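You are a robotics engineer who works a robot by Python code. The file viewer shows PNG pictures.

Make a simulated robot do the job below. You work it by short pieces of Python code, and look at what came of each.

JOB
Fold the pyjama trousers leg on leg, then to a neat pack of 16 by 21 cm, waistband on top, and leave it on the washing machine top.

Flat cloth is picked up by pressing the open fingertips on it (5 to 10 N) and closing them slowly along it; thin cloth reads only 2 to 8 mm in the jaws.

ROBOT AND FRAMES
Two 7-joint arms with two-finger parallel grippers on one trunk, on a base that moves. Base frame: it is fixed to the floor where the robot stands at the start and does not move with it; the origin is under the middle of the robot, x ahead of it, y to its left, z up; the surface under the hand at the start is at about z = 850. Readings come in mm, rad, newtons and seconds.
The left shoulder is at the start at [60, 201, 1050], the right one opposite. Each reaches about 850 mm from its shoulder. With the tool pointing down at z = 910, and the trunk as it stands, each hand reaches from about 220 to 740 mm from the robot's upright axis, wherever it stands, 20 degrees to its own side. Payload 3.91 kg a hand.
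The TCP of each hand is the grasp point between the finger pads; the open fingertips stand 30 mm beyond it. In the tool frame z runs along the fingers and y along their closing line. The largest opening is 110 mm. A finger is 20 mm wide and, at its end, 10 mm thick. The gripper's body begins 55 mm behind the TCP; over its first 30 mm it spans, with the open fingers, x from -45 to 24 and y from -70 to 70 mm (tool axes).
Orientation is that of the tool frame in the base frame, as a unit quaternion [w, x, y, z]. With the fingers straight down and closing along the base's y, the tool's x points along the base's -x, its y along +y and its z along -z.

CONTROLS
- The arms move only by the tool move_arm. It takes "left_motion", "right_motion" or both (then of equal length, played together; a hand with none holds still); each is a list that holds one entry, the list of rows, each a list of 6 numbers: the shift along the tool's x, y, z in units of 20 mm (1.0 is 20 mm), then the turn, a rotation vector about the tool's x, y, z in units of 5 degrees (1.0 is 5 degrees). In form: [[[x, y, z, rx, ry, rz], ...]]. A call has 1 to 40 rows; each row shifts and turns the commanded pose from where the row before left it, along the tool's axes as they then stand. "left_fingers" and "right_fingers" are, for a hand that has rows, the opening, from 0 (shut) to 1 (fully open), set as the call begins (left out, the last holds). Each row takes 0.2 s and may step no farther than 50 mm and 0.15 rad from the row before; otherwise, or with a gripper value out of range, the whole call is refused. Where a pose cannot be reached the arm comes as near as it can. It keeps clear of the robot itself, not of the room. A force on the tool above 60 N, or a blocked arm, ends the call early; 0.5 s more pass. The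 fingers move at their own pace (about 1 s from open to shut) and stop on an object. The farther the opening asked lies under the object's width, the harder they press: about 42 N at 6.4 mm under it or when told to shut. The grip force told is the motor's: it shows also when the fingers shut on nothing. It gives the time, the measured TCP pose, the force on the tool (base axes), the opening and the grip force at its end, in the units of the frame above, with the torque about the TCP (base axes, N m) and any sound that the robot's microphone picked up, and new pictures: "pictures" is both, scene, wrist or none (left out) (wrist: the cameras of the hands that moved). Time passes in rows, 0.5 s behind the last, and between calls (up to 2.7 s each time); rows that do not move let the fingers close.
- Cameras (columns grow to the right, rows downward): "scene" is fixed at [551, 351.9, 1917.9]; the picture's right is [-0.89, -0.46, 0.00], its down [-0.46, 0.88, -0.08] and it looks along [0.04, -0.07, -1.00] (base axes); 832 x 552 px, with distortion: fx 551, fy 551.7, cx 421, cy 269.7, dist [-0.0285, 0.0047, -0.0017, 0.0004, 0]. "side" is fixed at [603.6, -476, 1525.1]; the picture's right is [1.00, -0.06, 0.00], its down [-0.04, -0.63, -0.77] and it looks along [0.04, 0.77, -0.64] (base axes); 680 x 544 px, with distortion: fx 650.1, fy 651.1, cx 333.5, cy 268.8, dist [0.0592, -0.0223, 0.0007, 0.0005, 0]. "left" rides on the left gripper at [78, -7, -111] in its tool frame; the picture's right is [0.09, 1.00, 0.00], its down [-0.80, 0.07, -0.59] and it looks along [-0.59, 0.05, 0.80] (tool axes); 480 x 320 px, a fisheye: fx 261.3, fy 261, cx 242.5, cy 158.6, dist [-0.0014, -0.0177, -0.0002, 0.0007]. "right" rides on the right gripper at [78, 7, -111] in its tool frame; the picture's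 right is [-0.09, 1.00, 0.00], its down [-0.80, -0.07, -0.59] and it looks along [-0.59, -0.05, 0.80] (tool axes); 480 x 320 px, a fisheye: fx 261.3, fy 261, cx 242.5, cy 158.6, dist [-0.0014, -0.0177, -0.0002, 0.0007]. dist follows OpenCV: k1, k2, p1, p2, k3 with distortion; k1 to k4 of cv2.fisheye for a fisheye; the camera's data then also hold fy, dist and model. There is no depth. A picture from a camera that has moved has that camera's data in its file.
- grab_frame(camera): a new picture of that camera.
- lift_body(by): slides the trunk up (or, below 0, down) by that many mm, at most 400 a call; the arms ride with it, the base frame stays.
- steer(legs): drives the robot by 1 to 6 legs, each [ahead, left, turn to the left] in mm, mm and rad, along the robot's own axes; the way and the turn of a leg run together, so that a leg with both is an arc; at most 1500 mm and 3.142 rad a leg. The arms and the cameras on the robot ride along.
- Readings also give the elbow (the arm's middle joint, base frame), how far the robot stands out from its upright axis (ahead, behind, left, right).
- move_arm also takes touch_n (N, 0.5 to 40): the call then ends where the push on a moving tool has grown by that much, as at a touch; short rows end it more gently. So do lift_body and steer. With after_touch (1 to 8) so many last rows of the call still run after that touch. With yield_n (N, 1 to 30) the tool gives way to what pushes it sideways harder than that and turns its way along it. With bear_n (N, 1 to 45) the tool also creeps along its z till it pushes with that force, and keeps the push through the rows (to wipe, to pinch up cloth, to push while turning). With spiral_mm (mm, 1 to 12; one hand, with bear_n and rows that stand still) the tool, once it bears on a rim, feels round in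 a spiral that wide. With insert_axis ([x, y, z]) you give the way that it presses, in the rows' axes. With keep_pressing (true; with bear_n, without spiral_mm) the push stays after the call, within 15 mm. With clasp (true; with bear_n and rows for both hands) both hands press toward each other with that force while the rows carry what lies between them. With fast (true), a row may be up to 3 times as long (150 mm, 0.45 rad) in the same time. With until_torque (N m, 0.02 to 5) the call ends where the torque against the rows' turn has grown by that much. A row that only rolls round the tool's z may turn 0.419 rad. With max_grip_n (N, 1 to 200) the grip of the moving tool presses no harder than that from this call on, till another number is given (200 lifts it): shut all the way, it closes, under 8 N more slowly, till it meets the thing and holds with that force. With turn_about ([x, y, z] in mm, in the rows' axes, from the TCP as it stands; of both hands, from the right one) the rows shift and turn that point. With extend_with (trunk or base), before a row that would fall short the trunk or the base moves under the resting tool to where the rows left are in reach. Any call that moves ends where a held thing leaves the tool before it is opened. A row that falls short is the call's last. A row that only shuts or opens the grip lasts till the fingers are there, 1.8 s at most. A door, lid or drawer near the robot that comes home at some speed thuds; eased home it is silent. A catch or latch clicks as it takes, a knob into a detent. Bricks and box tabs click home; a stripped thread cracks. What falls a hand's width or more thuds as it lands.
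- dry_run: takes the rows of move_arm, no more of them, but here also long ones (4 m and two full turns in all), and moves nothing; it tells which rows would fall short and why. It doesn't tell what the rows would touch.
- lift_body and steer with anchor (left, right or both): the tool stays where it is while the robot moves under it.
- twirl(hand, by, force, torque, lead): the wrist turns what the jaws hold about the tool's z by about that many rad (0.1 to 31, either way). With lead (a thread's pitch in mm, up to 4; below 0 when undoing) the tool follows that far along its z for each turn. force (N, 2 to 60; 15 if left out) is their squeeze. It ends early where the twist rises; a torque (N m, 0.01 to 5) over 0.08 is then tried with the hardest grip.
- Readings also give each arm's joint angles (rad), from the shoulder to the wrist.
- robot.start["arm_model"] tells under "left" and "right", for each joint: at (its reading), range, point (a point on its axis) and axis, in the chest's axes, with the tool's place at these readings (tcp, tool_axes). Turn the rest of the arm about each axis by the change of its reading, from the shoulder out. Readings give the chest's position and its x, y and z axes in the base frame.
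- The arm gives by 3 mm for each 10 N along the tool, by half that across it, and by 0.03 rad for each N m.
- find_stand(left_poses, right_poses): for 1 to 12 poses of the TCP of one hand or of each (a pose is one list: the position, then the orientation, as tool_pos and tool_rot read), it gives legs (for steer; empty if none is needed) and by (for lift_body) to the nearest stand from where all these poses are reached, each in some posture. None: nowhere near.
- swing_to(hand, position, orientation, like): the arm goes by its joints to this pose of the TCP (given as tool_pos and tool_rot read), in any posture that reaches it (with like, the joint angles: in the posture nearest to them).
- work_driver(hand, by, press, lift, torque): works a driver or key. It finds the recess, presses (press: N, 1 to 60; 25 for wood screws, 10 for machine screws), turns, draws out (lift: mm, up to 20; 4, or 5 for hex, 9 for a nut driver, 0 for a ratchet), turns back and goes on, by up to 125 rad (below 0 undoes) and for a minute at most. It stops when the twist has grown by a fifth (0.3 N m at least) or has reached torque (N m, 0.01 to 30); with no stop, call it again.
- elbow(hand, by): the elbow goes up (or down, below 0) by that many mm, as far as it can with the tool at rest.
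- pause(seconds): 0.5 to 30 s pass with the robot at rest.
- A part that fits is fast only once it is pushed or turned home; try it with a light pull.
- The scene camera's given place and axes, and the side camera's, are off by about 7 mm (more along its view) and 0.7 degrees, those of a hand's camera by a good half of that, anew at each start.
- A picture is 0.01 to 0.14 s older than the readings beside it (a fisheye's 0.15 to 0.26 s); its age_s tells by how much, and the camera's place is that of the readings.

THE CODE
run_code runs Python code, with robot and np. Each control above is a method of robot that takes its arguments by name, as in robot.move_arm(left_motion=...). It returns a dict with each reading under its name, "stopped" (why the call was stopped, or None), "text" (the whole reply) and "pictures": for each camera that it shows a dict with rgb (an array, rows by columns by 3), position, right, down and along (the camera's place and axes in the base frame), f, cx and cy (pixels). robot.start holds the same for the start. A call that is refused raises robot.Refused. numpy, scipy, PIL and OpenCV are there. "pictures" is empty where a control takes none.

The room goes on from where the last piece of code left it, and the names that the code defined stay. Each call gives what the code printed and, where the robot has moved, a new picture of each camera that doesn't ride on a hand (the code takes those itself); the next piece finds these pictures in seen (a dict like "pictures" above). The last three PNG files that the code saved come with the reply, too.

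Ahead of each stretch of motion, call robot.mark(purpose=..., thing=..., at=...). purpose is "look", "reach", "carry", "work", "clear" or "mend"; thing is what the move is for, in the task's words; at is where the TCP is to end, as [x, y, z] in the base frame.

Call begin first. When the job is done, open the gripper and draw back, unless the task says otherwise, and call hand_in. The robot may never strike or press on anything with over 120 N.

Request:
begin()

```text
The code runs in /workdir/runs/start0.
time: 0.0
left_tool_pos: [393.5, 449.4, 1098.6]
left_tool_rot: [-0.001, 0.0, 1.0, 0.0]
left_force: [0.0, 0.0, 0.0]
left_ft_torque: [0.0, 0.0, 0.0]
left_width: 110.0
left_grip_force: 0.1
left_joint angles: [0.353, 0.148, -0.068, 1.456, -0.314, 1.398, -0.386]
left_elbow: [107.0, 332.0, 1358.0]
right_tool_pos: [443.6, 42.1, 1149.9]
right_tool_rot: [0.0, 0.0, 1.0, -0.001]
right_force: [0.0, 0.0, 0.0]
right_ft_torque: [0.0, 0.0, 0.0]
right_width: 110.0
right_grip_force: 0.1
right_joint angles: [-1.1, 0.731, -0.724, 1.152, 0.147, 1.569, 0.464]
right_elbow: [163.0, -99.0, 1356.0]
trunk travel left (down, up): [-494.0, 96.0]
robot x, y, heading: [0.9, 2.0, -0.003]
stands out: [490.0, 290.0, 520.0, 290.0]
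chest position: [1.6, 1.3, 1050.1]
chest axes: [[1.0, 0.0, -0.0015], [0.0, 1.0, -0.0012], [0.0015, 0.0012, 1.0]]
at 0 s; pictures: scene, side
```

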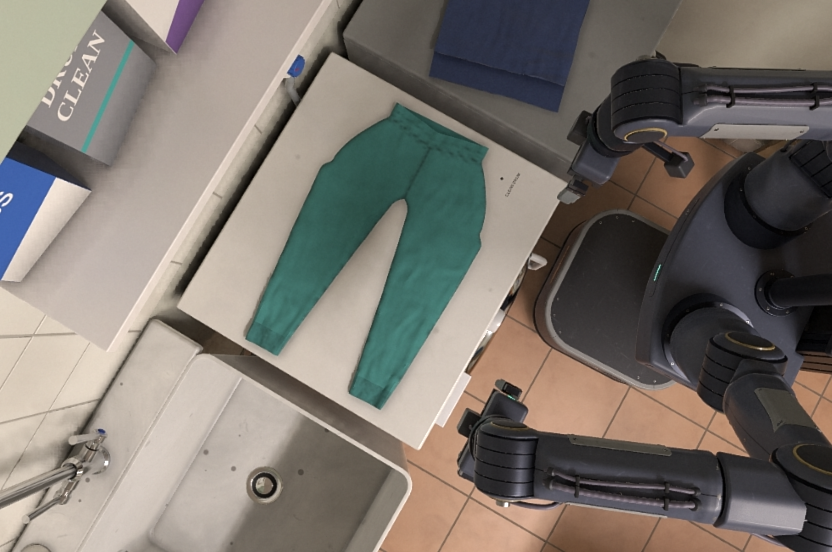

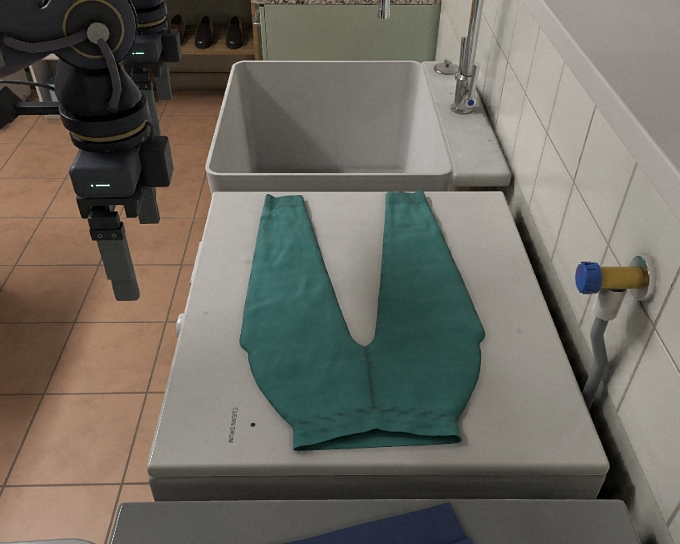

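```python
import numpy as np, cv2
from PIL import Image
print(robot.start.keys())
for k,v in robot.start['pictures'].items():
    print(k,{a:(b if a!='rgb' else b.shape) for a,b in v.items()})
print(robot.start['arm_model'])
P=robot.start['pictures']
Image.fromarray(P['scene']['rgb']).crop((160,30,580,470)).resize((1260,1320),Image.LANCZOS).save('scene_c.png')
Image.fromarray(P['side']['rgb']).crop((130,160,630,510)).resize((1500,1050),Image.LANCZOS).save('side_c.png')
```

```text
dict_keys(['stopped', 'text', 'time', 'left_tool_pos', 'left_tool_rot', 'left_force', 'left_ft_torque', 'left_width', 'left_grip_force', 'left_joint angles', 'left_elbow', 'right_tool_pos', 'right_tool_rot', 'right_force', 'right_ft_torque', 'right_width', 'right_grip_force', 'right_joint angles', 'right_elbow', 'trunk travel left (down, up)', 'robot x, y, heading', 'stands out', 'chest position', 'chest axes', 'pictures', 'arm_model'])
scene {'position': array([ 551. ,  351.9, 1917.9]), 'right': array([-0.8867, -0.4624,  0.    ]), 'down': array([-0.4608,  0.8837, -0.0817]), 'along': array([ 0.0378, -0.0725, -0.9967]), 'f': 551.0, 'cx': 421.0, 'cy': 269.7, 'fy': 551.7, 'dist': array([-0.0285,  0.0047, -0.0017,  0.0004,  0.    ]), 'model': 'radial', 'age_s': 0.107, 'rgb': (552, 832, 3)}
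right {'position': array([ 365.3,   48.9, 1262.3]), 'right': array([ 0.0863,  0.9962, -0.0023]), 'down': array([ 0.8008, -0.0679,  0.595 ]), 'along': array([ 0.5928, -0.0531, -0.8037]), 'f': 261.3, 'cx': 242.5, 'cy': 158.6, 'fy': 261.0, 'dist': array([-0.0014, -0.0177, -0.0002,  0.0007]), 'model': 'fisheye', 'age_s': 0.2, 'rgb': (320, 480, 3)}
left {'position': array([ 316.3,  442.8, 1210.1]), 'right': array([-0.0889,  0.9961, -0.0014]), 'down': array([0.8015, 0.0724, 0.5937]), 'along': array([ 0.5914,  0.0516, -0.8047]), 'f': 261.3, 'cx': 242.5, 'cy': 158.6, 'fy': 261.0, 'dist': array([-0.0014, -0.0177, -0.0002,  0.0007]), 'model': 'fisheye', 'age_s': 0.166, 'rgb': (320, 480, 3)}
side {'position': array([ 603.6, -476. , 1525.1]), 'right': array([ 0.9984, -0.0566,  0.    ]), 'down': array([-0.036 , -0.6343, -0.7722]), 'along': array([ 0.0437,  0.771 , -0.6353]), 'f': 650.1, 'cx': 333.5, 'cy': 268.8, 'fy': 651.1, 'dist': array([ 0.0592, -0.0223,  0.0007,  0.0005,  0.    ]), 'model': 'radial', 'age_s': 0.081, 'rgb': (544, 680, 3)}
{'left': {'at': [0.35203, 0.14853, -0.06789, 1.4563, -0.31398, 1.39818, -0.38659], 'range': [[-2.25147, 2.25147], [-1.46608, 2.05949], [-2.56563, 2.56563], [0.03491, 2.6529], [-2.86234, 2.86234], [-2.00713, 2.00713], [-3.00197, 3.00197]], 'point': [[58.6, 145.1, -150.7], [58.4, 200.1, 0.6], [72.3, 239.2, 93.1], [104.9, 330.5, 308.9], [196.1, 367.6, 292.0], [389.8, 446.3, 256.0], [389.9, 446.4, 186.0]], 'axis': [[-0.0014, 0.3417, 0.9398], [-0.3443, 0.8822, -0.3213], [-0.1375, -0.3859, -0.9122], [-0.4065, 0.8619, -0.3033], [-0.9131, -0.371, 0.1694], [-0.3762, 0.9265, 0.0011], [-0.0018, -0.0019, 1.0]], 'slides': [False, False, False, False, False, False, False], 'tcp': [390.1, 446.7, 51.0], 'tool_axes': [[-1.0, 0.0008, -0.0018], [0.0008, 1.0, 0.0019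], [0.0018, 0.0019, -1.0]]}, 'right': {'at': [-1.09868, 0.73059, -0.72396, 1.15122, 0.14731, 1.56957, 0.46426], 'range': [[-2.25147, 2.25147], [-1.46608, 2.05949], [-2.56563, 2.56563], [0.03491, 2.6529], [-2.86234, 2.86234], [-2.00713, 2.00713], [-3.00197, 3.00197]], 'point': [[58.6, -147.3, -151.1], [58.4, -202.7, 0.1], [89.0, -172.1, 91.8], [160.5, -100.7, 305.7], [249.8, -56.0, 305.9], [439.5, 39.1, 306.4], [439.7, 39.1, 236.4]], 'axis': [[0.0014, 0.3441, -0.939], [-0.8909, 0.427, 0.1551], [0.3021, 0.3019, 0.9042], [-0.4428, 0.8845, -0.1473], [0.8941, 0.4479, 0.0023], [-0.4479, 0.8941, -0.0005], [0.0033, 0.0011, -1.0]], 'slides': [False, False, False, False, False, False, False], 'tcp': [440.2, 39.3, 101.4], 'tool_axes': [[-1.0, -0.0001, -0.0033], [-0.0001, 1.0, 0.0011], [0.0033, 0.0011, -1.0]]}}
at 0 s; pictures: scene_c.png, side_c.png
```

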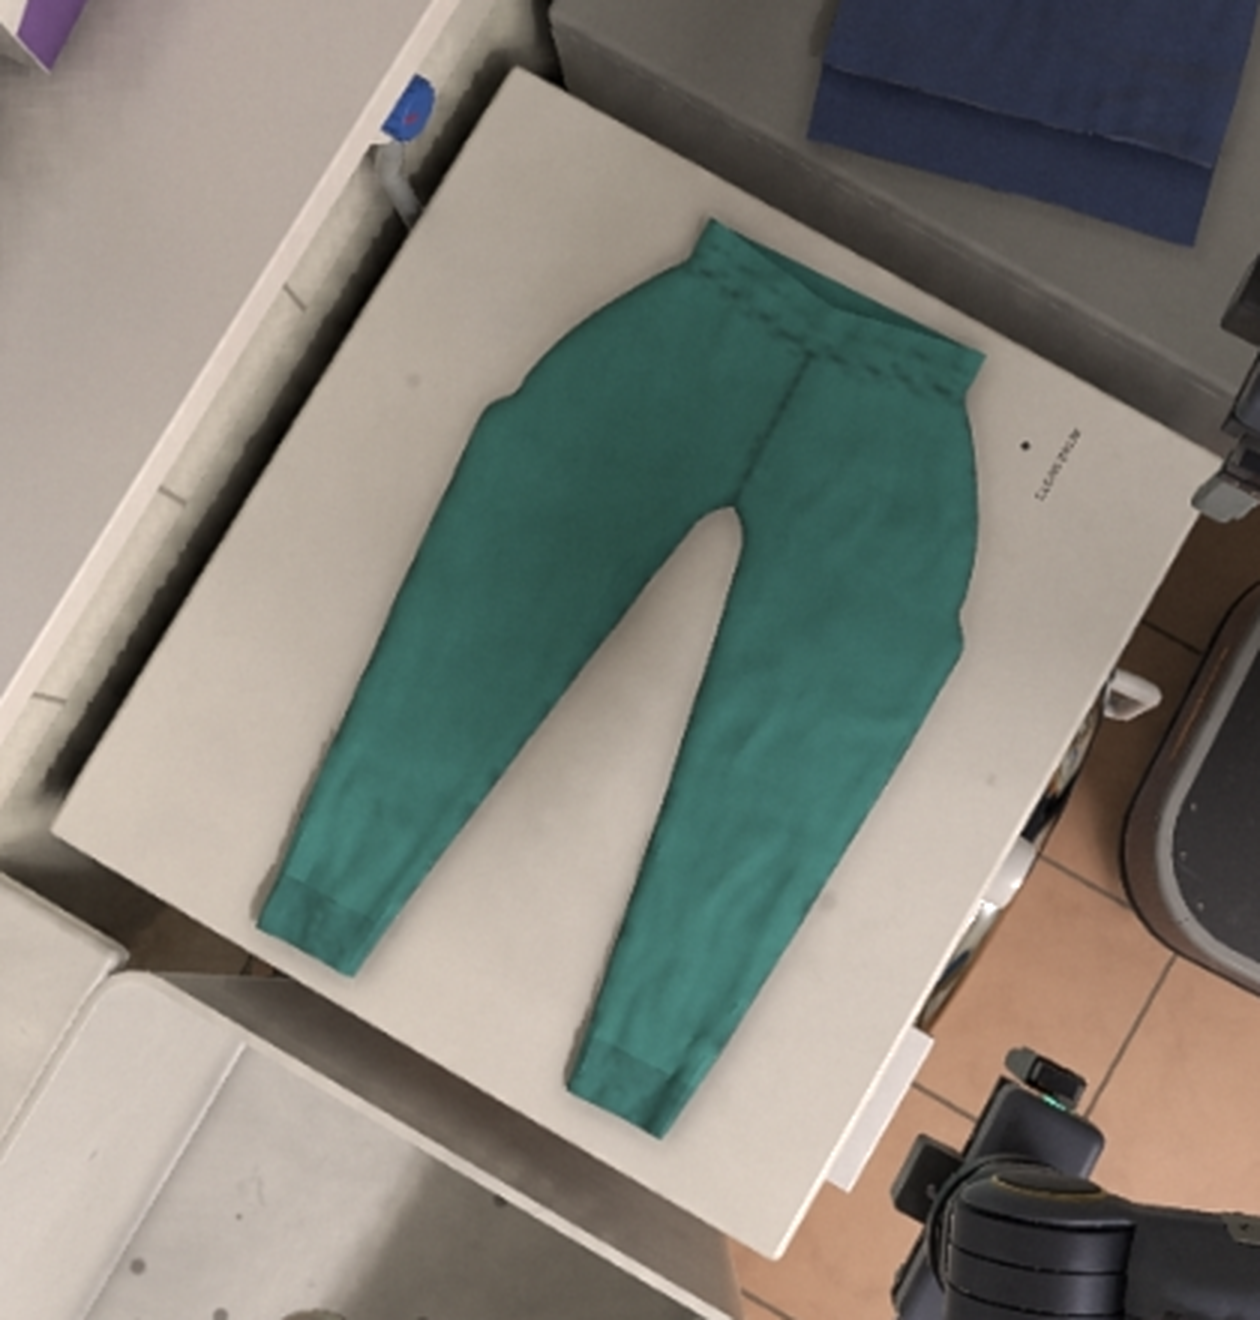

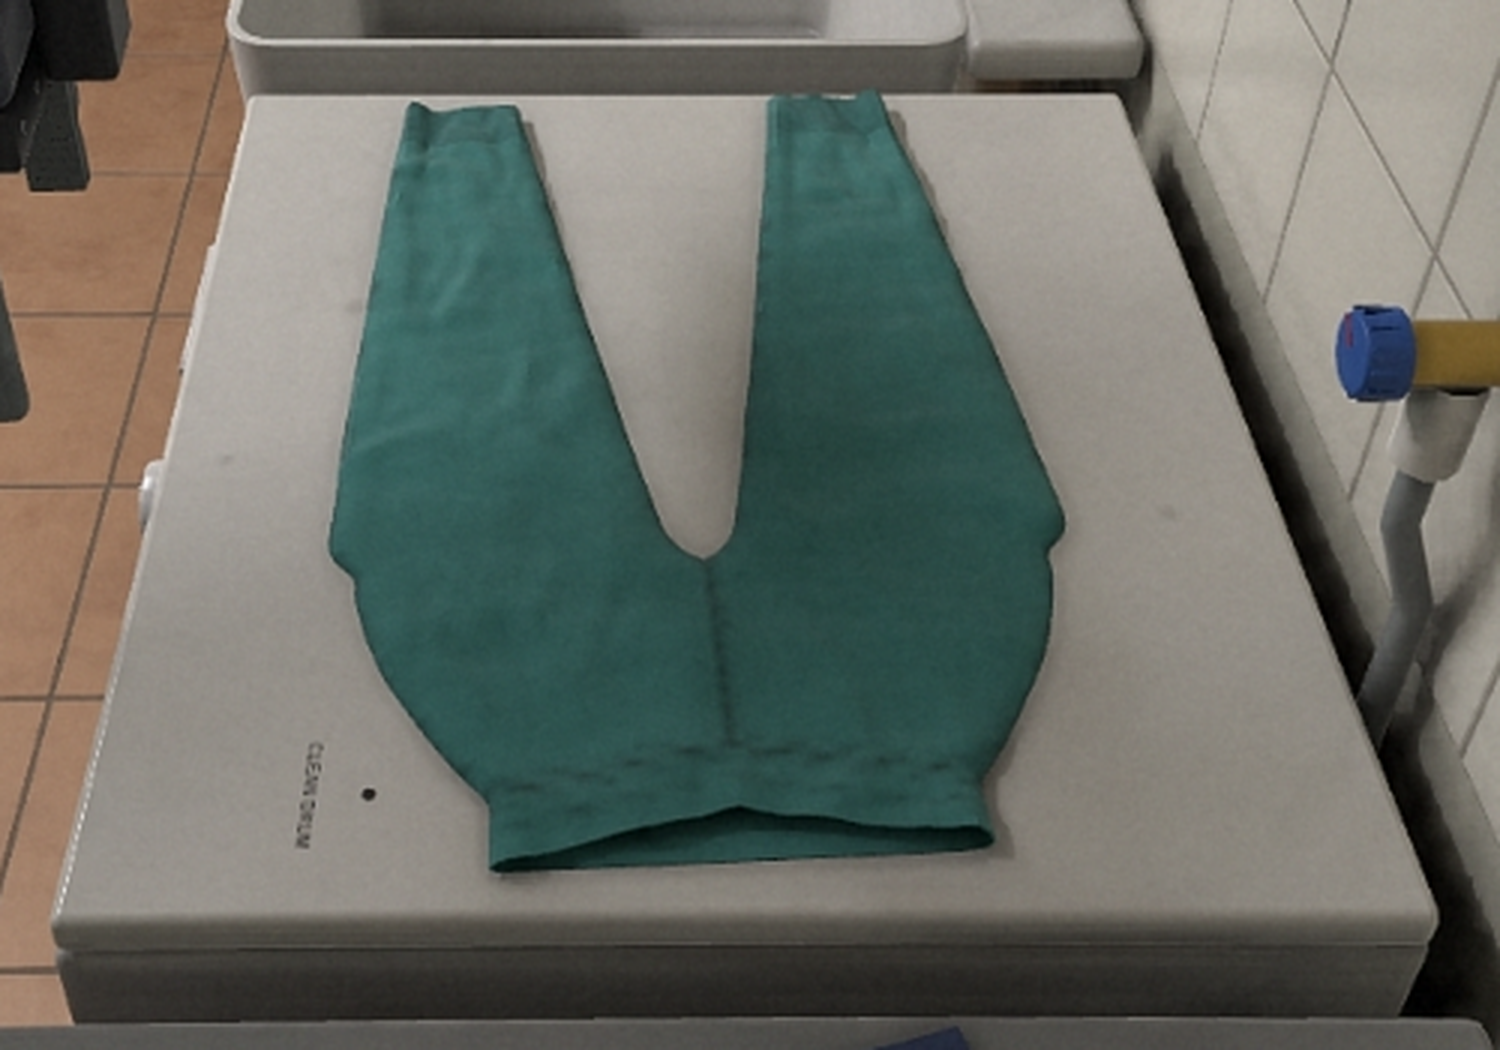

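```python
def Kof(c): return np.array([[c['f'],0,c['cx']],[0,c['fy'],c['cy']],[0,0,1.]])
def Rof(c): return np.array([c['right'],c['down'],c['along']],float)
def proj(c,pts):
    pts=np.asarray(pts,float).reshape(-1,3)
    q=(pts-c['position'])@Rof(c).T
    x=q[:,0]/q[:,2]; y=q[:,1]/q[:,2]
    d=c['dist']
    if c['model']=='fisheye':
        r=np.hypot(q[:,0],q[:,1]); th=np.arctan2(r,q[:,2])
        td=th*(1+d[0]*th**2+d[1]*th**4+d[2]*th**6+d[3]*th**8)
        s=td/np.maximum(r,1e-9); xd=q[:,0]*s; yd=q[:,1]*s
    else:
        r2=x*x+y*y; k=1+d[0]*r2+d[1]*r2**2+d[4]*r2**3
        xd=x*k+2*d[2]*x*y+d[3]*(r2+2*x*x); yd=y*k+d[2]*(r2+2*y*y)+2*d[3]*x*y
    return np.c_[c['f']*xd+c['cx'],c['fy']*yd+c['cy']]
def ray(c,uv):
    uv=np.asarray(uv,float).reshape(-1,1,2)
    if c['model']=='fisheye': n=cv2.fisheye.undistortPoints(uv,Kof(c),np.array(c['dist'],float))
    else: n=cv2.undistortPoints(uv,Kof(c),np.array(c['dist'],float))
    n=n.reshape(-1,2); d=np.c_[n,np.ones(len(n))]@Rof(c)
    return d/np.linalg.norm(d,axis=1,keepdims=True)
def onz(c,uv,z):
    d=ray(c,uv); t=(z-c['position'][2])/d[:,2]
    return c['position']+d*t[:,None]
def tri(cs,uvs):
    A=np.zeros((3,3));b=np.zeros(3);L=[]
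    for c,uv in zip(cs,uvs):
        d=ray(c,uv)[0];M=np.eye(3)-np.outer(d,d);A+=M;b+=M@c['position'];L.append((M,c['position']))
    p=np.linalg.solve(A,b)
    return p,[float(np.linalg.norm(M@(p-o))) for M,o in L]
def ortho(c,z,x0=380,x1=1080,y0=-120,y1=600,s=1.6,grid=50):
    # picture: up = +x, left = +y
    W=int((y1-y0)*s);H=int((x1-x0)*s)
    ys=y1-(np.arange(W)+.5)/s; xs=x1-(np.arange(H)+.5)/s
    Y,X=np.meshgrid(ys,xs)
    uv=proj(c,np.c_[X.ravel(),Y.ravel(),np.full(X.size,z)]).reshape(H,W,2).astype(np.float32)
    im=cv2.remap(c['rgb'],uv[...,0],uv[...,1],cv2.INTER_CUBIC)
    if grid:
        ov=im.copy()
        for x in range(int(np.ceil(x0/grid)*grid),x1,grid):
            r=int((x1-x)*s);cv2.line(ov,(0,r),(W,r),(255,255,0),1);cv2.putText(im,str(x),(2,r-2),0,.45,(255,0,0),1);cv2.putText(ov,str(x),(2,r-2),0,.45,(255,0,0),1)
        for y in range(int(np.ceil(y0/grid)*grid),y1,grid):
            q=int((y1-y)*s);cv2.line(ov,(q,0),(q,H),(255,255,0),1);cv2.putText(im,str(y),(q+2,12),0,.45,(255,0,0),1);cv2.putText(ov,str(y),(q+2,12),0,.45,(255,0,0),1)
        im=cv2.addWeighted(im,.7,ov,.3,0)
    return im
sc=P['scene'];sd=P['side']
f1=lambda u,v:(160+(u+.5)/3-.5,30+(v+.5)/3-.5)
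f2=lambda u,v:(130+(u+.5)/3-.5,160+(v+.5)/3-.5)
pairs={'dot':((1025,445),(368,794)),'crotch':((733,506),(705,559)),'wnear':((985,355),(491,868)),'wfar':((711,218),(993,840)),
'cuffnear_out':((662,1139),(412,103)),'cuffnear_in':((567,1087),(518,107)),'cufffar_in':((353,977),(770,98)),'cufffar_out':((258,927),(877,91)),
'hipnear':((963,652),(331,545)),'hipfar':((487,406),(1065,522)),'c_far_r':((516,67),(1438,912)),'c_far_l':((52,830),(1118,95)),'c_near_l':((777,1259),(249,97)),'spot':((413,380),(1168,513)),'spot2':((991,779),(226,460)),'valve':((412,119),(1349,325))}
for k,(a,b) in pairs.items():
    p,e=tri([sc,sd],[f1(*a),f2(*b)])
    print(k,p.round(1),np.round(e,1),onz(sc,f1(*a),850)[0].round(1),onz(sd,f2(*b),850)[0].round(1))
Image.fromarray(ortho(sc,850)).save('o1.png');Image.fromarray(ortho(sd,850)).save('o2.png')
Image.fromarray(np.hstack([P['left']['rgb'],P['right']['rgb']])).resize((1920,640),Image.LANCZOS).save('w.png')
```

```text
dot [532.6  40.4 851. ] [2.2 2.2] [534.8  40.3 850. ] [530.2  41.1 850. ]
crotch [685.1 165.5 852.6] [0.7 0.7] [686.1 165.1 850. ] [684.6 167.9 850. ]
wnear [ 5.835e+02 -5.000e-01  8.531e+02] [1.8 1.8] [585.5  -1.4 850. ] [581.6   1.6 850. ]
wfar [787.7   1.2 853.9] [0.9 0.9] [ 7.894e+02 -2.000e-01  8.500e+02] [787.8   3.9 850. ]
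cuffnear_out [537.8 543.9 868.8] [0.8 0.8] [536.8 547.3 850. ] [536.7 573.2 850. ]
cuffnear_in [604.3 544.  863.6] [0.8 0.8] [605.8 546.5 850. ] [603.5 564.9 850. ]
cufffar_in [759.2 546.7 862.4] [1.2 1.2] [760.4 548.9 850. ] [763.4 566.1 850. ]
cufffar_out [826.7 546.7 865. ] [0.5 0.5] [830.1 549.5 850. ] [832.4 570.2 850. ]
hipnear [508.2 181.9 855.6] [0.8 0.8] [508.8 181.  850. ] [506.6 187.4 850. ]
hipfar [860.3 181.2 851.9] [0.2 0.2] [861.1 180.9 850. ] [860.9 183.1 850. ]
c_far_r [957.4 -34.4 844.9] [0.7 0.7] [954.7 -32.3 850. ] [955.6 -37.6 850. ]
c_far_l [982.1 557.7 848.5] [2. 2.] [979.4 557.5 850. ] [983.5 556.3 850. ]
c_near_l [436.1 578.9 854.3] [1.5 1.5] [437.1 580.  850. ] [433.5 585.7 850. ]
spot [913.  187.9 848.7] [0.3 0.3] [912.9 188.1 850. ] [912.  186.5 850. ]
spot2 [453.5 246.3 853.3] [1.9 1.9] [455.2 246.2 850. ] [450.8 249.8 850. ]
valve [ 918.1   90.3 1046.3] [1. 1.] [999.5  31.7 850. ] [1048.6  322.9  850. ]
at 0 s; pictures: o1.png, o2.png, w.png
```

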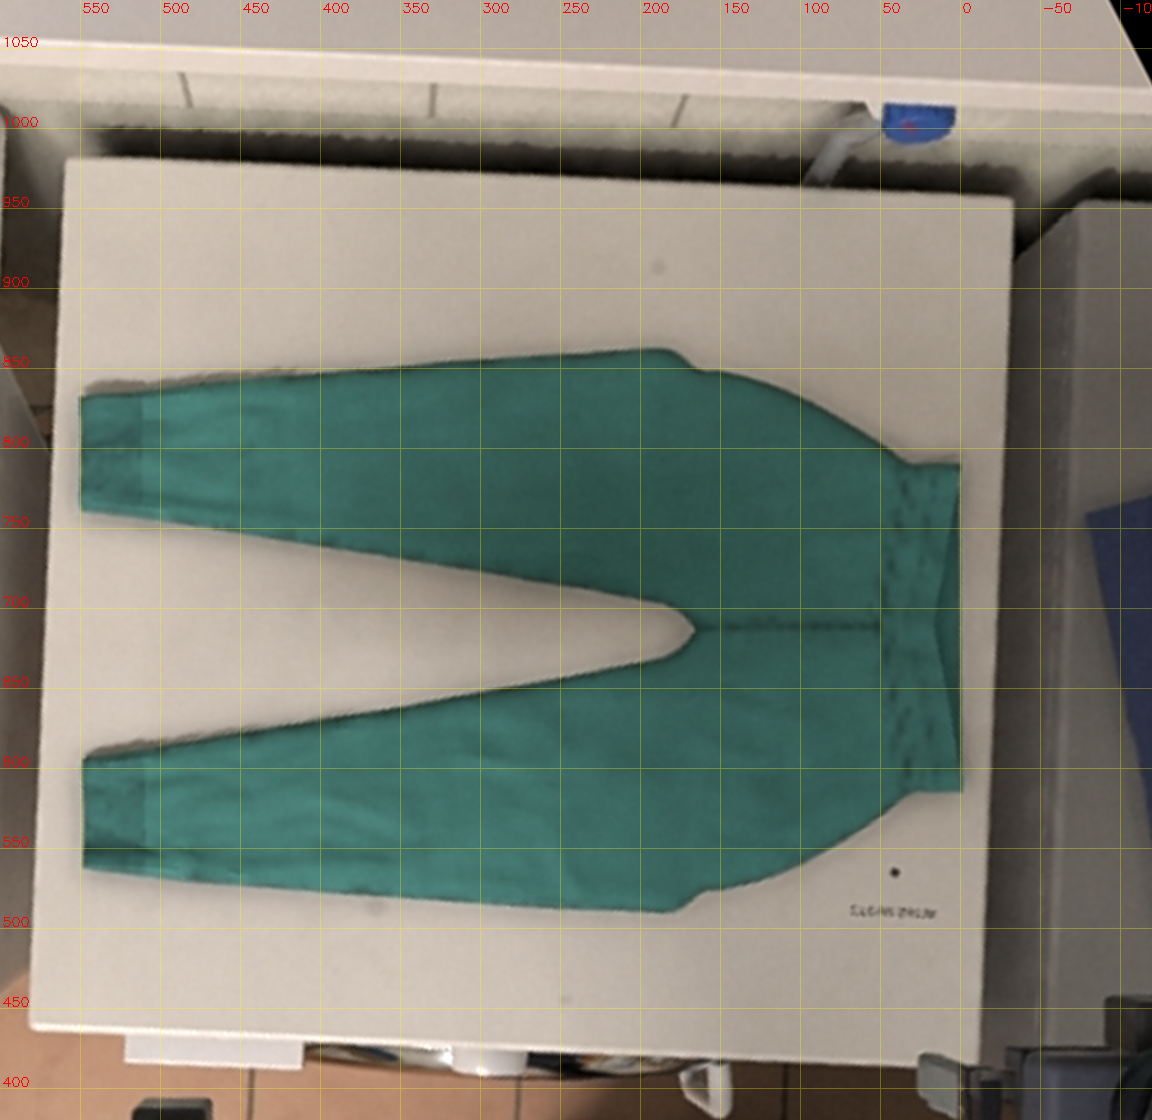

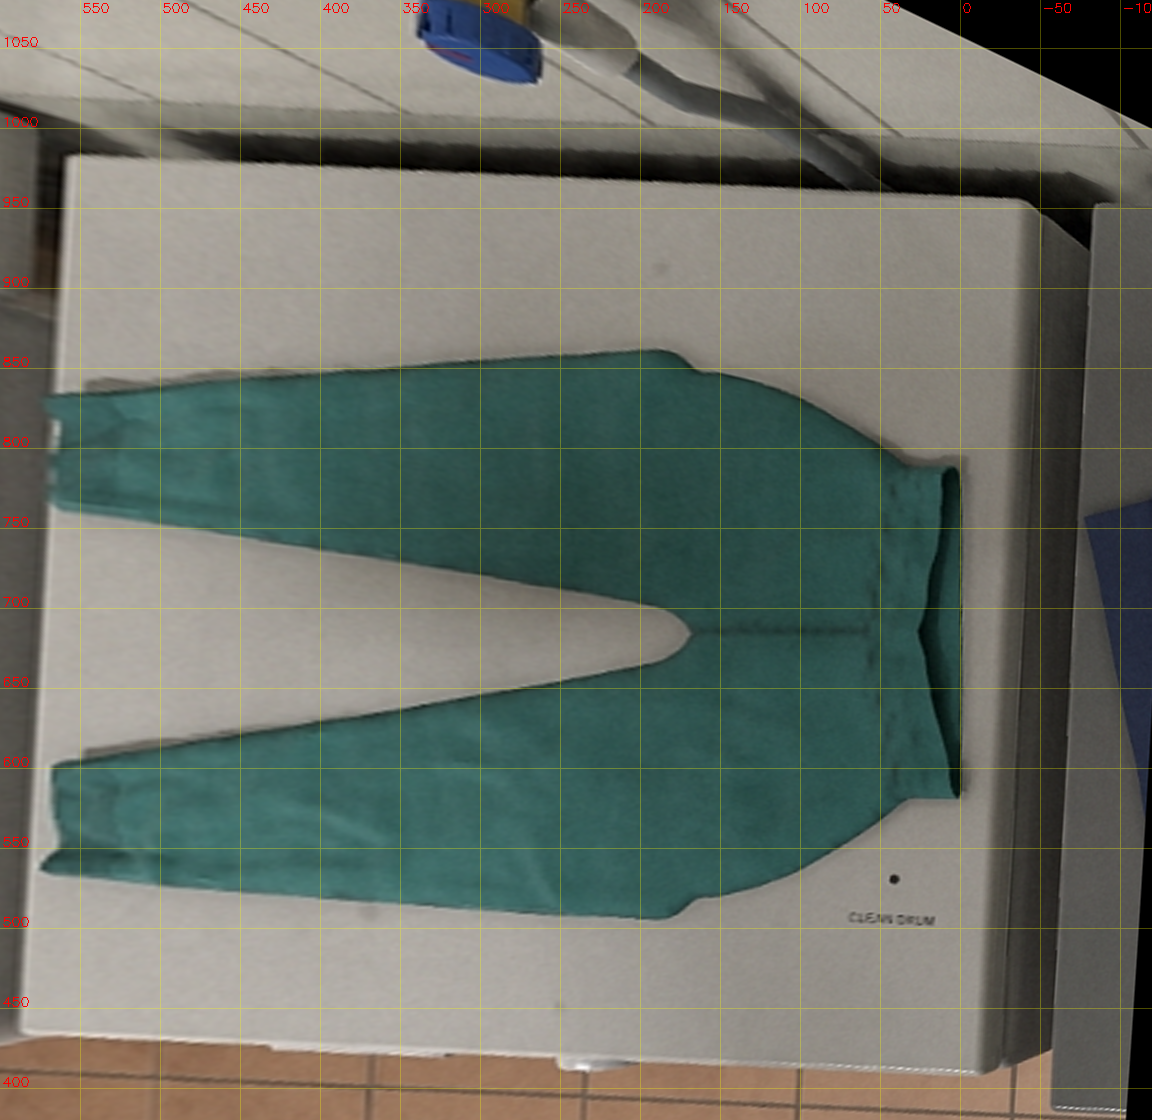

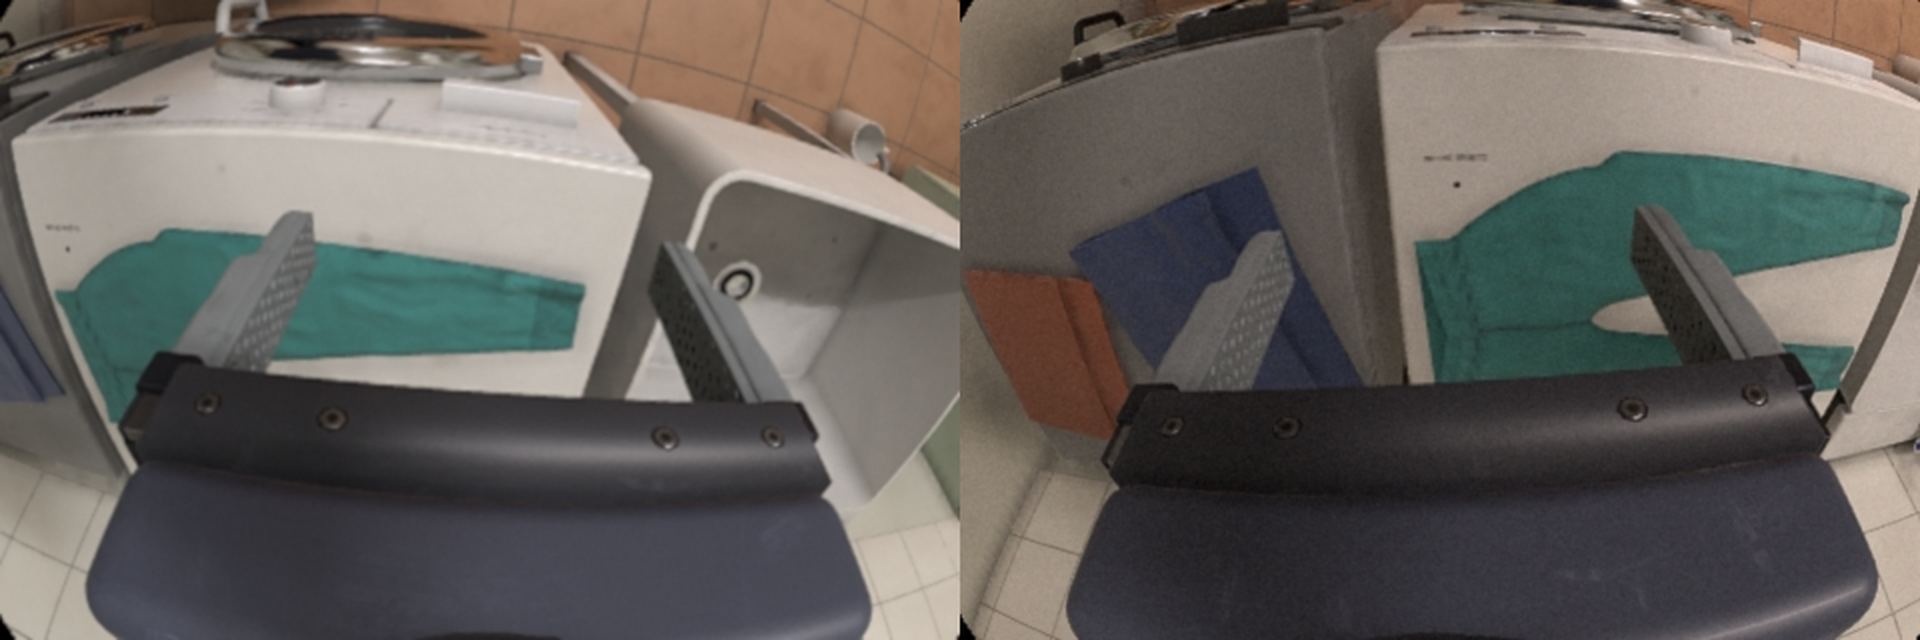

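```python
Image.fromarray(sc['rgb']).crop((400,150,760,470)).resize((1440,1280),Image.LANCZOS).save('a.png')
Image.fromarray(sd['rgb']).crop((400,0,680,300)).resize((1120,1200),Image.LANCZOS).save('b.png')
Image.fromarray(sc['rgb']).crop((0,0,400,400)).resize((1200,1200),Image.LANCZOS).save('c.png')
from scipy.spatial.transform import Rotation as Rot
def quat(R):
    q=Rot.from_matrix(R).as_quat(); return [q[3],q[0],q[1],q[2]]
def Rq(q): return Rot.from_quat([q[1],q[2],q[3],q[0]]).as_matrix()
R0=np.diag([-1.,1,-1])
def Rz(d): return Rot.from_euler('z',d,degrees=True).as_matrix()
def Ry(d): return Rot.from_euler('y',d,degrees=True).as_matrix()
def Rx(d): return Rot.from_euler('x',d,degrees=True).as_matrix()
for a in (90,-90):
  r=robot.find_stand(left_poses=[[812,525,878]+quat(Rz(-a)@R0)],right_poses=[[805,95,878]+quat(Rz(a)@R0)])
  print(a,r.get('text'))
```

```text
90 legs: None
by: None
-90 legs: None
by: None
at 0 s; pictures: scene, side, a.png, b.png, c.png
```

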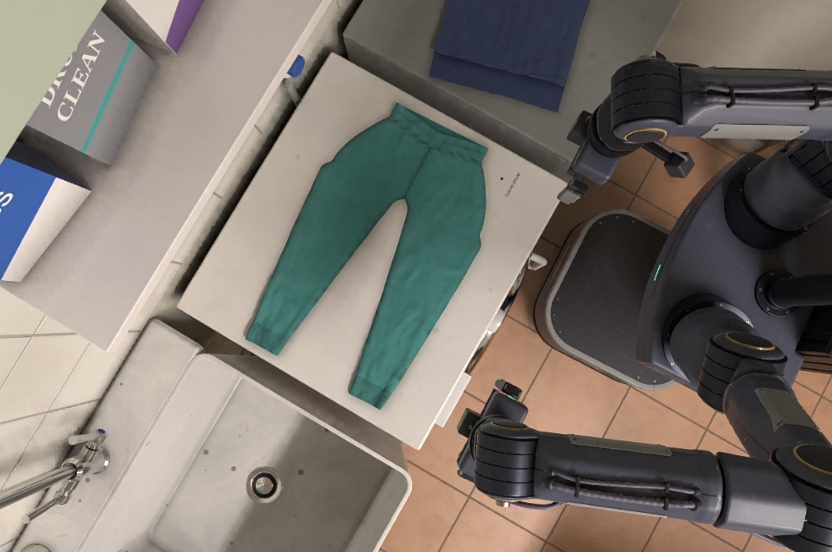

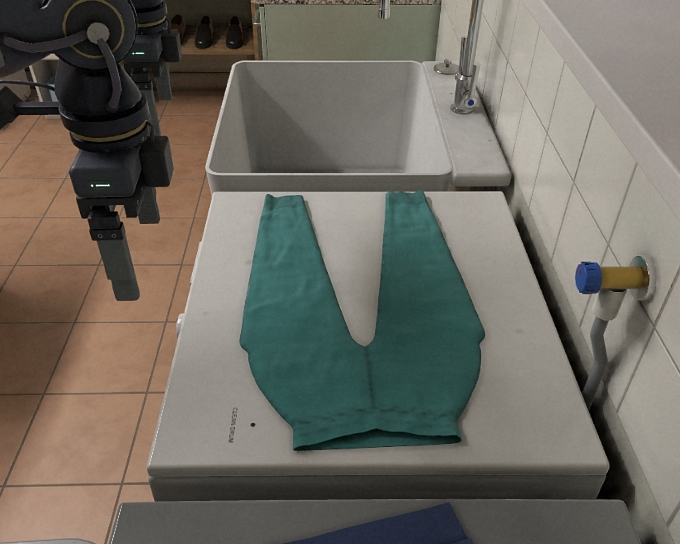

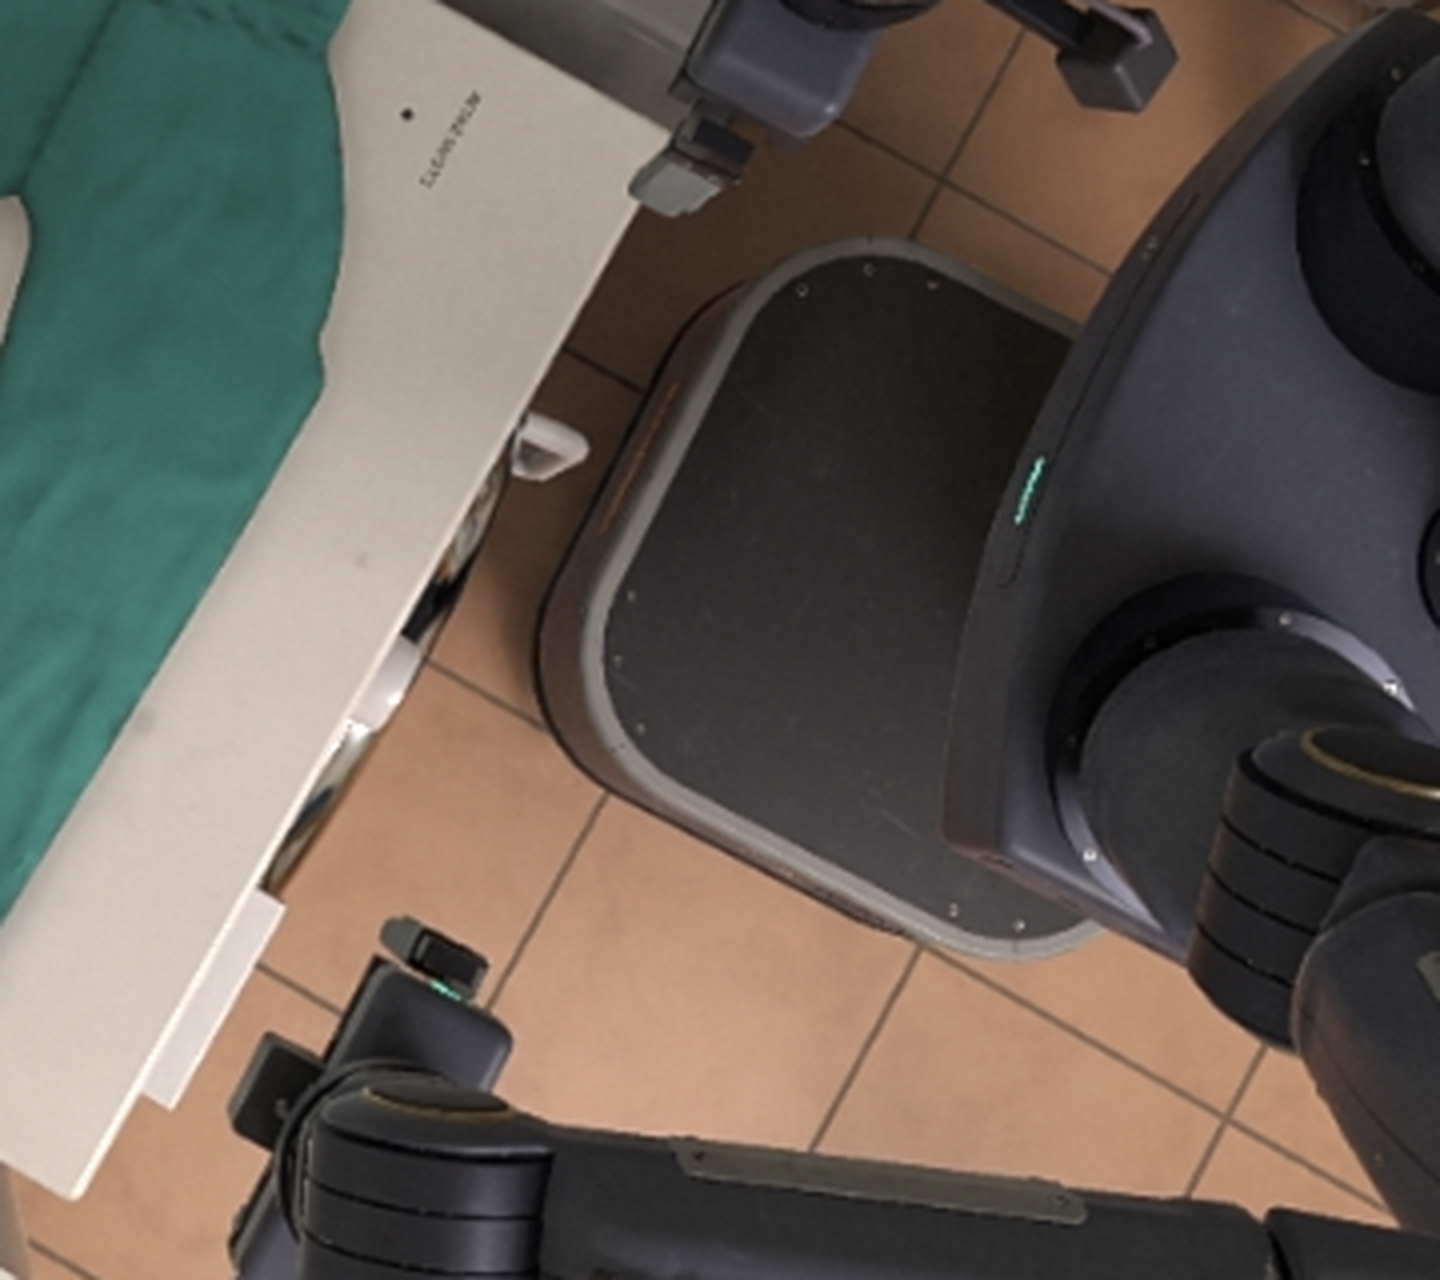

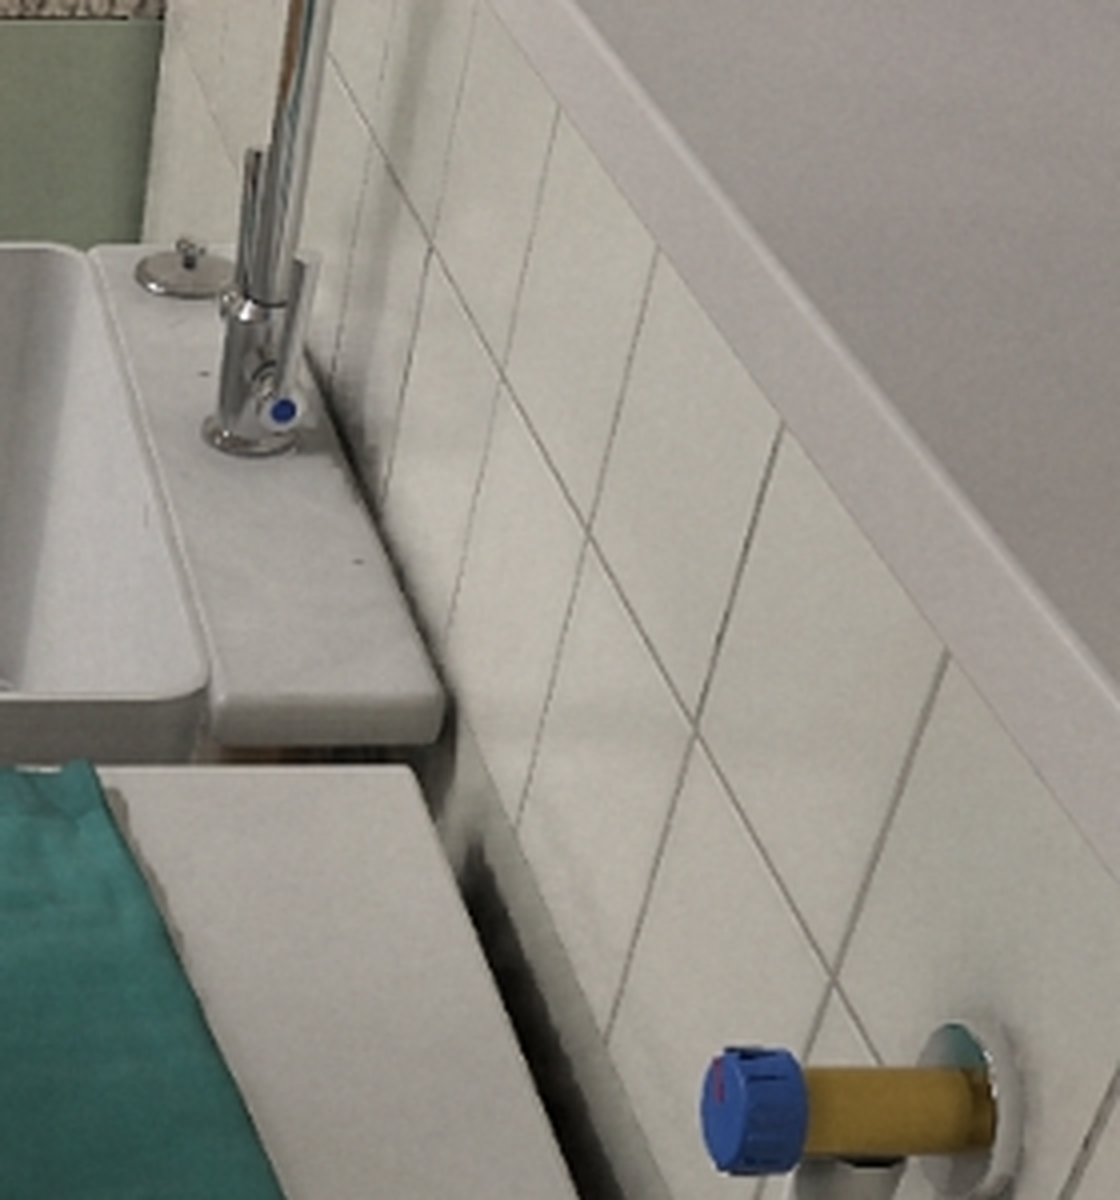

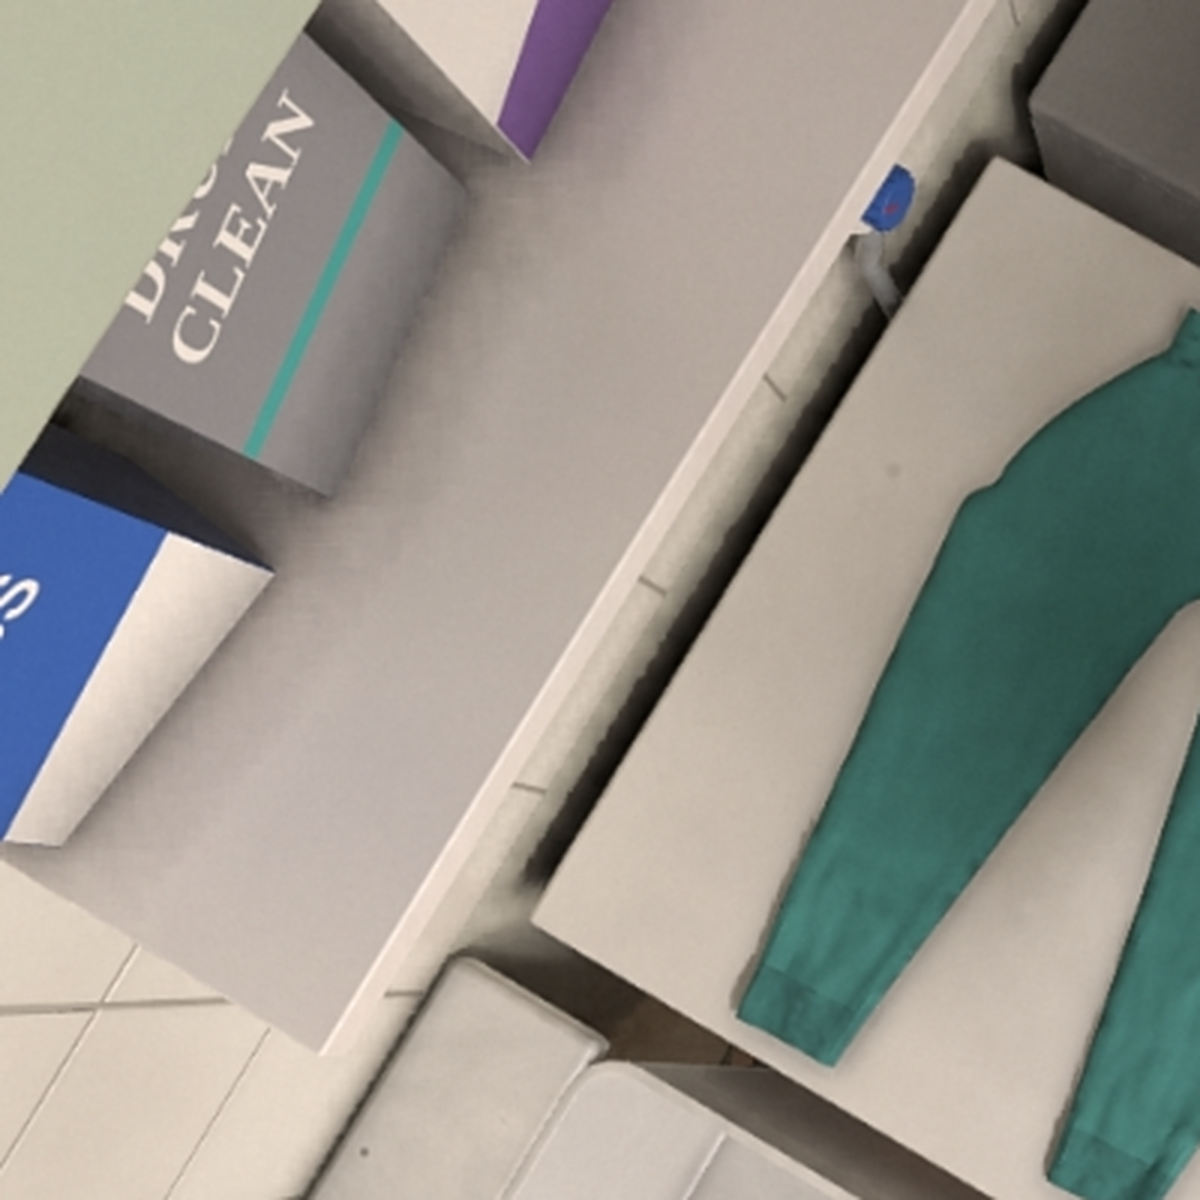

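```python
g=lambda u,v,o,k:(o[0]+(u+.5)/k-.5,o[1]+(v+.5)/k-.5)
# shelf lower front edge: plane from side, rays from scene
def edge(sdpts,scpts):
    d=ray(sd,sdpts); n=np.cross(d[0],d[1]); out=[]
    for uv in scpts:
        r=ray(sc,uv)[0]; t=((sd['position']-sc['position'])@n)/(r@n); out.append(sc['position']+t*r)
    return np.round(out)
print('low',edge([g(483,0,(400,0),4),g(1119,880,(400,0),4)],[g(335,1052,(0,0),3),g(660,525,(0,0),3),g(995,5,(0,0),3)]))
print('top',edge([g(572,0,(400,0),4),g(1119,695,(400,0),4)],[g(320,1052,(0,0),3),g(645,525,(0,0),3),g(972,5,(0,0),3)]))
for z in (60,100,150,250,300):
    print(z,onz(sc,[g(640,400,(400,150),4),g(560,570,(400,150),4),g(700,850,(400,150),4),g(690,420,(400,150),4),g(1000,275,(400,150),4),g(800,850,(400,150),4)],z).round())
print('chest front',onz(sc,[g(990,560,(400,150),4),g(945,830,(400,150),4)],850).round(),onz(sc,[g(990,560,(400,150),4),g(945,830,(400,150),4)],750).round())
for z in (450,550,650): print('handle',onz(sc,g(585,452,(400,150),4),z).round())
print(tri([sc,P['left']],[g(585,452,(400,150),4),(226/2,5/2)]))
AM=robot.start['arm_model']
def fk(h,q,full=False):
    m=AM[h];R=np.eye(3);t=np.zeros(3);pts=[]
    for i in range(7):
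        a=np.array(m['axis'][i]);a=a/np.linalg.norm(a);p=np.array(m['point'][i]);pts.append(R@p+t)
        Ri=Rot.from_rotvec(a*(q[i]-m['at'][i])).as_matrix()
        t=t+R@(p-Ri@p);R=R@Ri
    out=(R@np.array(m['tcp'])+t,R@np.array(m['tool_axes']).T)
    return out+(pts,) if full else out
for h in AM:
    p=np.array(AM[h]['point']);print(h,np.linalg.norm(p[3]-p[1]),np.linalg.norm(p[5]-p[3]),np.linalg.norm(p[5]-AM[h]['tcp']))
for x in (760,780,800):
  print(x,robot.find_stand(left_poses=[[x,525,878]+quat(Rz(-90)@R0)],right_poses=[[x,95,878]+quat(Rz(90)@R0)]).get('text'))
print(robot.find_stand(left_poses=[[812,525,878]+quat(Rz(-90)@R0)]).get('text'))
print(robot.find_stand(right_poses=[[805,95,878]+quat(Rz(90)@R0)]).get('text'))
```

```text
low [[ 824.  537. 1337.]
 [ 812.  319. 1338.]
 [ 795.   96. 1346.]]
top [[ 813.  529. 1368.]
 [ 804.  323. 1367.]
 [ 793.  109. 1367.]]
60 [[ 235.  -61.   60.]
 [ 231.   99.   60.]
 [  22.  254.   60.]
 [ 190.  -66.   60.]
 [   9. -301.   60.]
 [ -53.  216.   60.]]
100 [[ 242.  -53.  100.]
 [ 238.  104.  100.]
 [  33.  256.  100.]
 [ 198.  -57.  100.]
 [  20. -287.  100.]
 [ -40.  219.  100.]]
150 [[ 251.  -41.  150.]
 [ 247.  111.  150.]
 [  48.  259.  150.]
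 [ 207.  -46.  150.]
 [  35. -269.  150.]
 [ -24.  222.  150.]]
250 [[ 268.  -19.  250.]
 [ 264.  125.  250.]
 [  76.  264.  250.]
 [ 227.  -23.  250.]
 [  64. -234.  250.]
 [   9.  230.  250.]]
300 [[ 276.   -8.  300.]
 [ 273.  132.  300.]
 [  90.  267.  300.]
 [ 237.  -12.  300.]
 [  79. -216.  300.]
 [  25.  233.  300.]]
chest front [[183. 105. 850.]
 [146. 233. 850.]] [[148.  82. 750.]
 [108. 222. 750.]]
handle [[319.  74. 450.]]
handle [[335.  93. 550.]]
handle [[350. 112. 650.]]
(array([331.97402552,  87.50803908, 511.63246145]), [3.928552646627536, 3.928552646627588])
left 337.957541711973 312.0513739755042 205.00060975519074
right 337.96415490403706 312.066547390136 205.00129267885114
760 legs: None
by: None
780 legs: None
by: None
800 legs: None
by: None
legs: [[75.0, 450.0, 0.0], [0.0, 0.0, -1.047]]
by: 0.0
legs: [[75.0, 75.0, 0.0], [0.0, 0.0, 1.047]]
by: 0.0
at 0 s; pictures: scene, side
```

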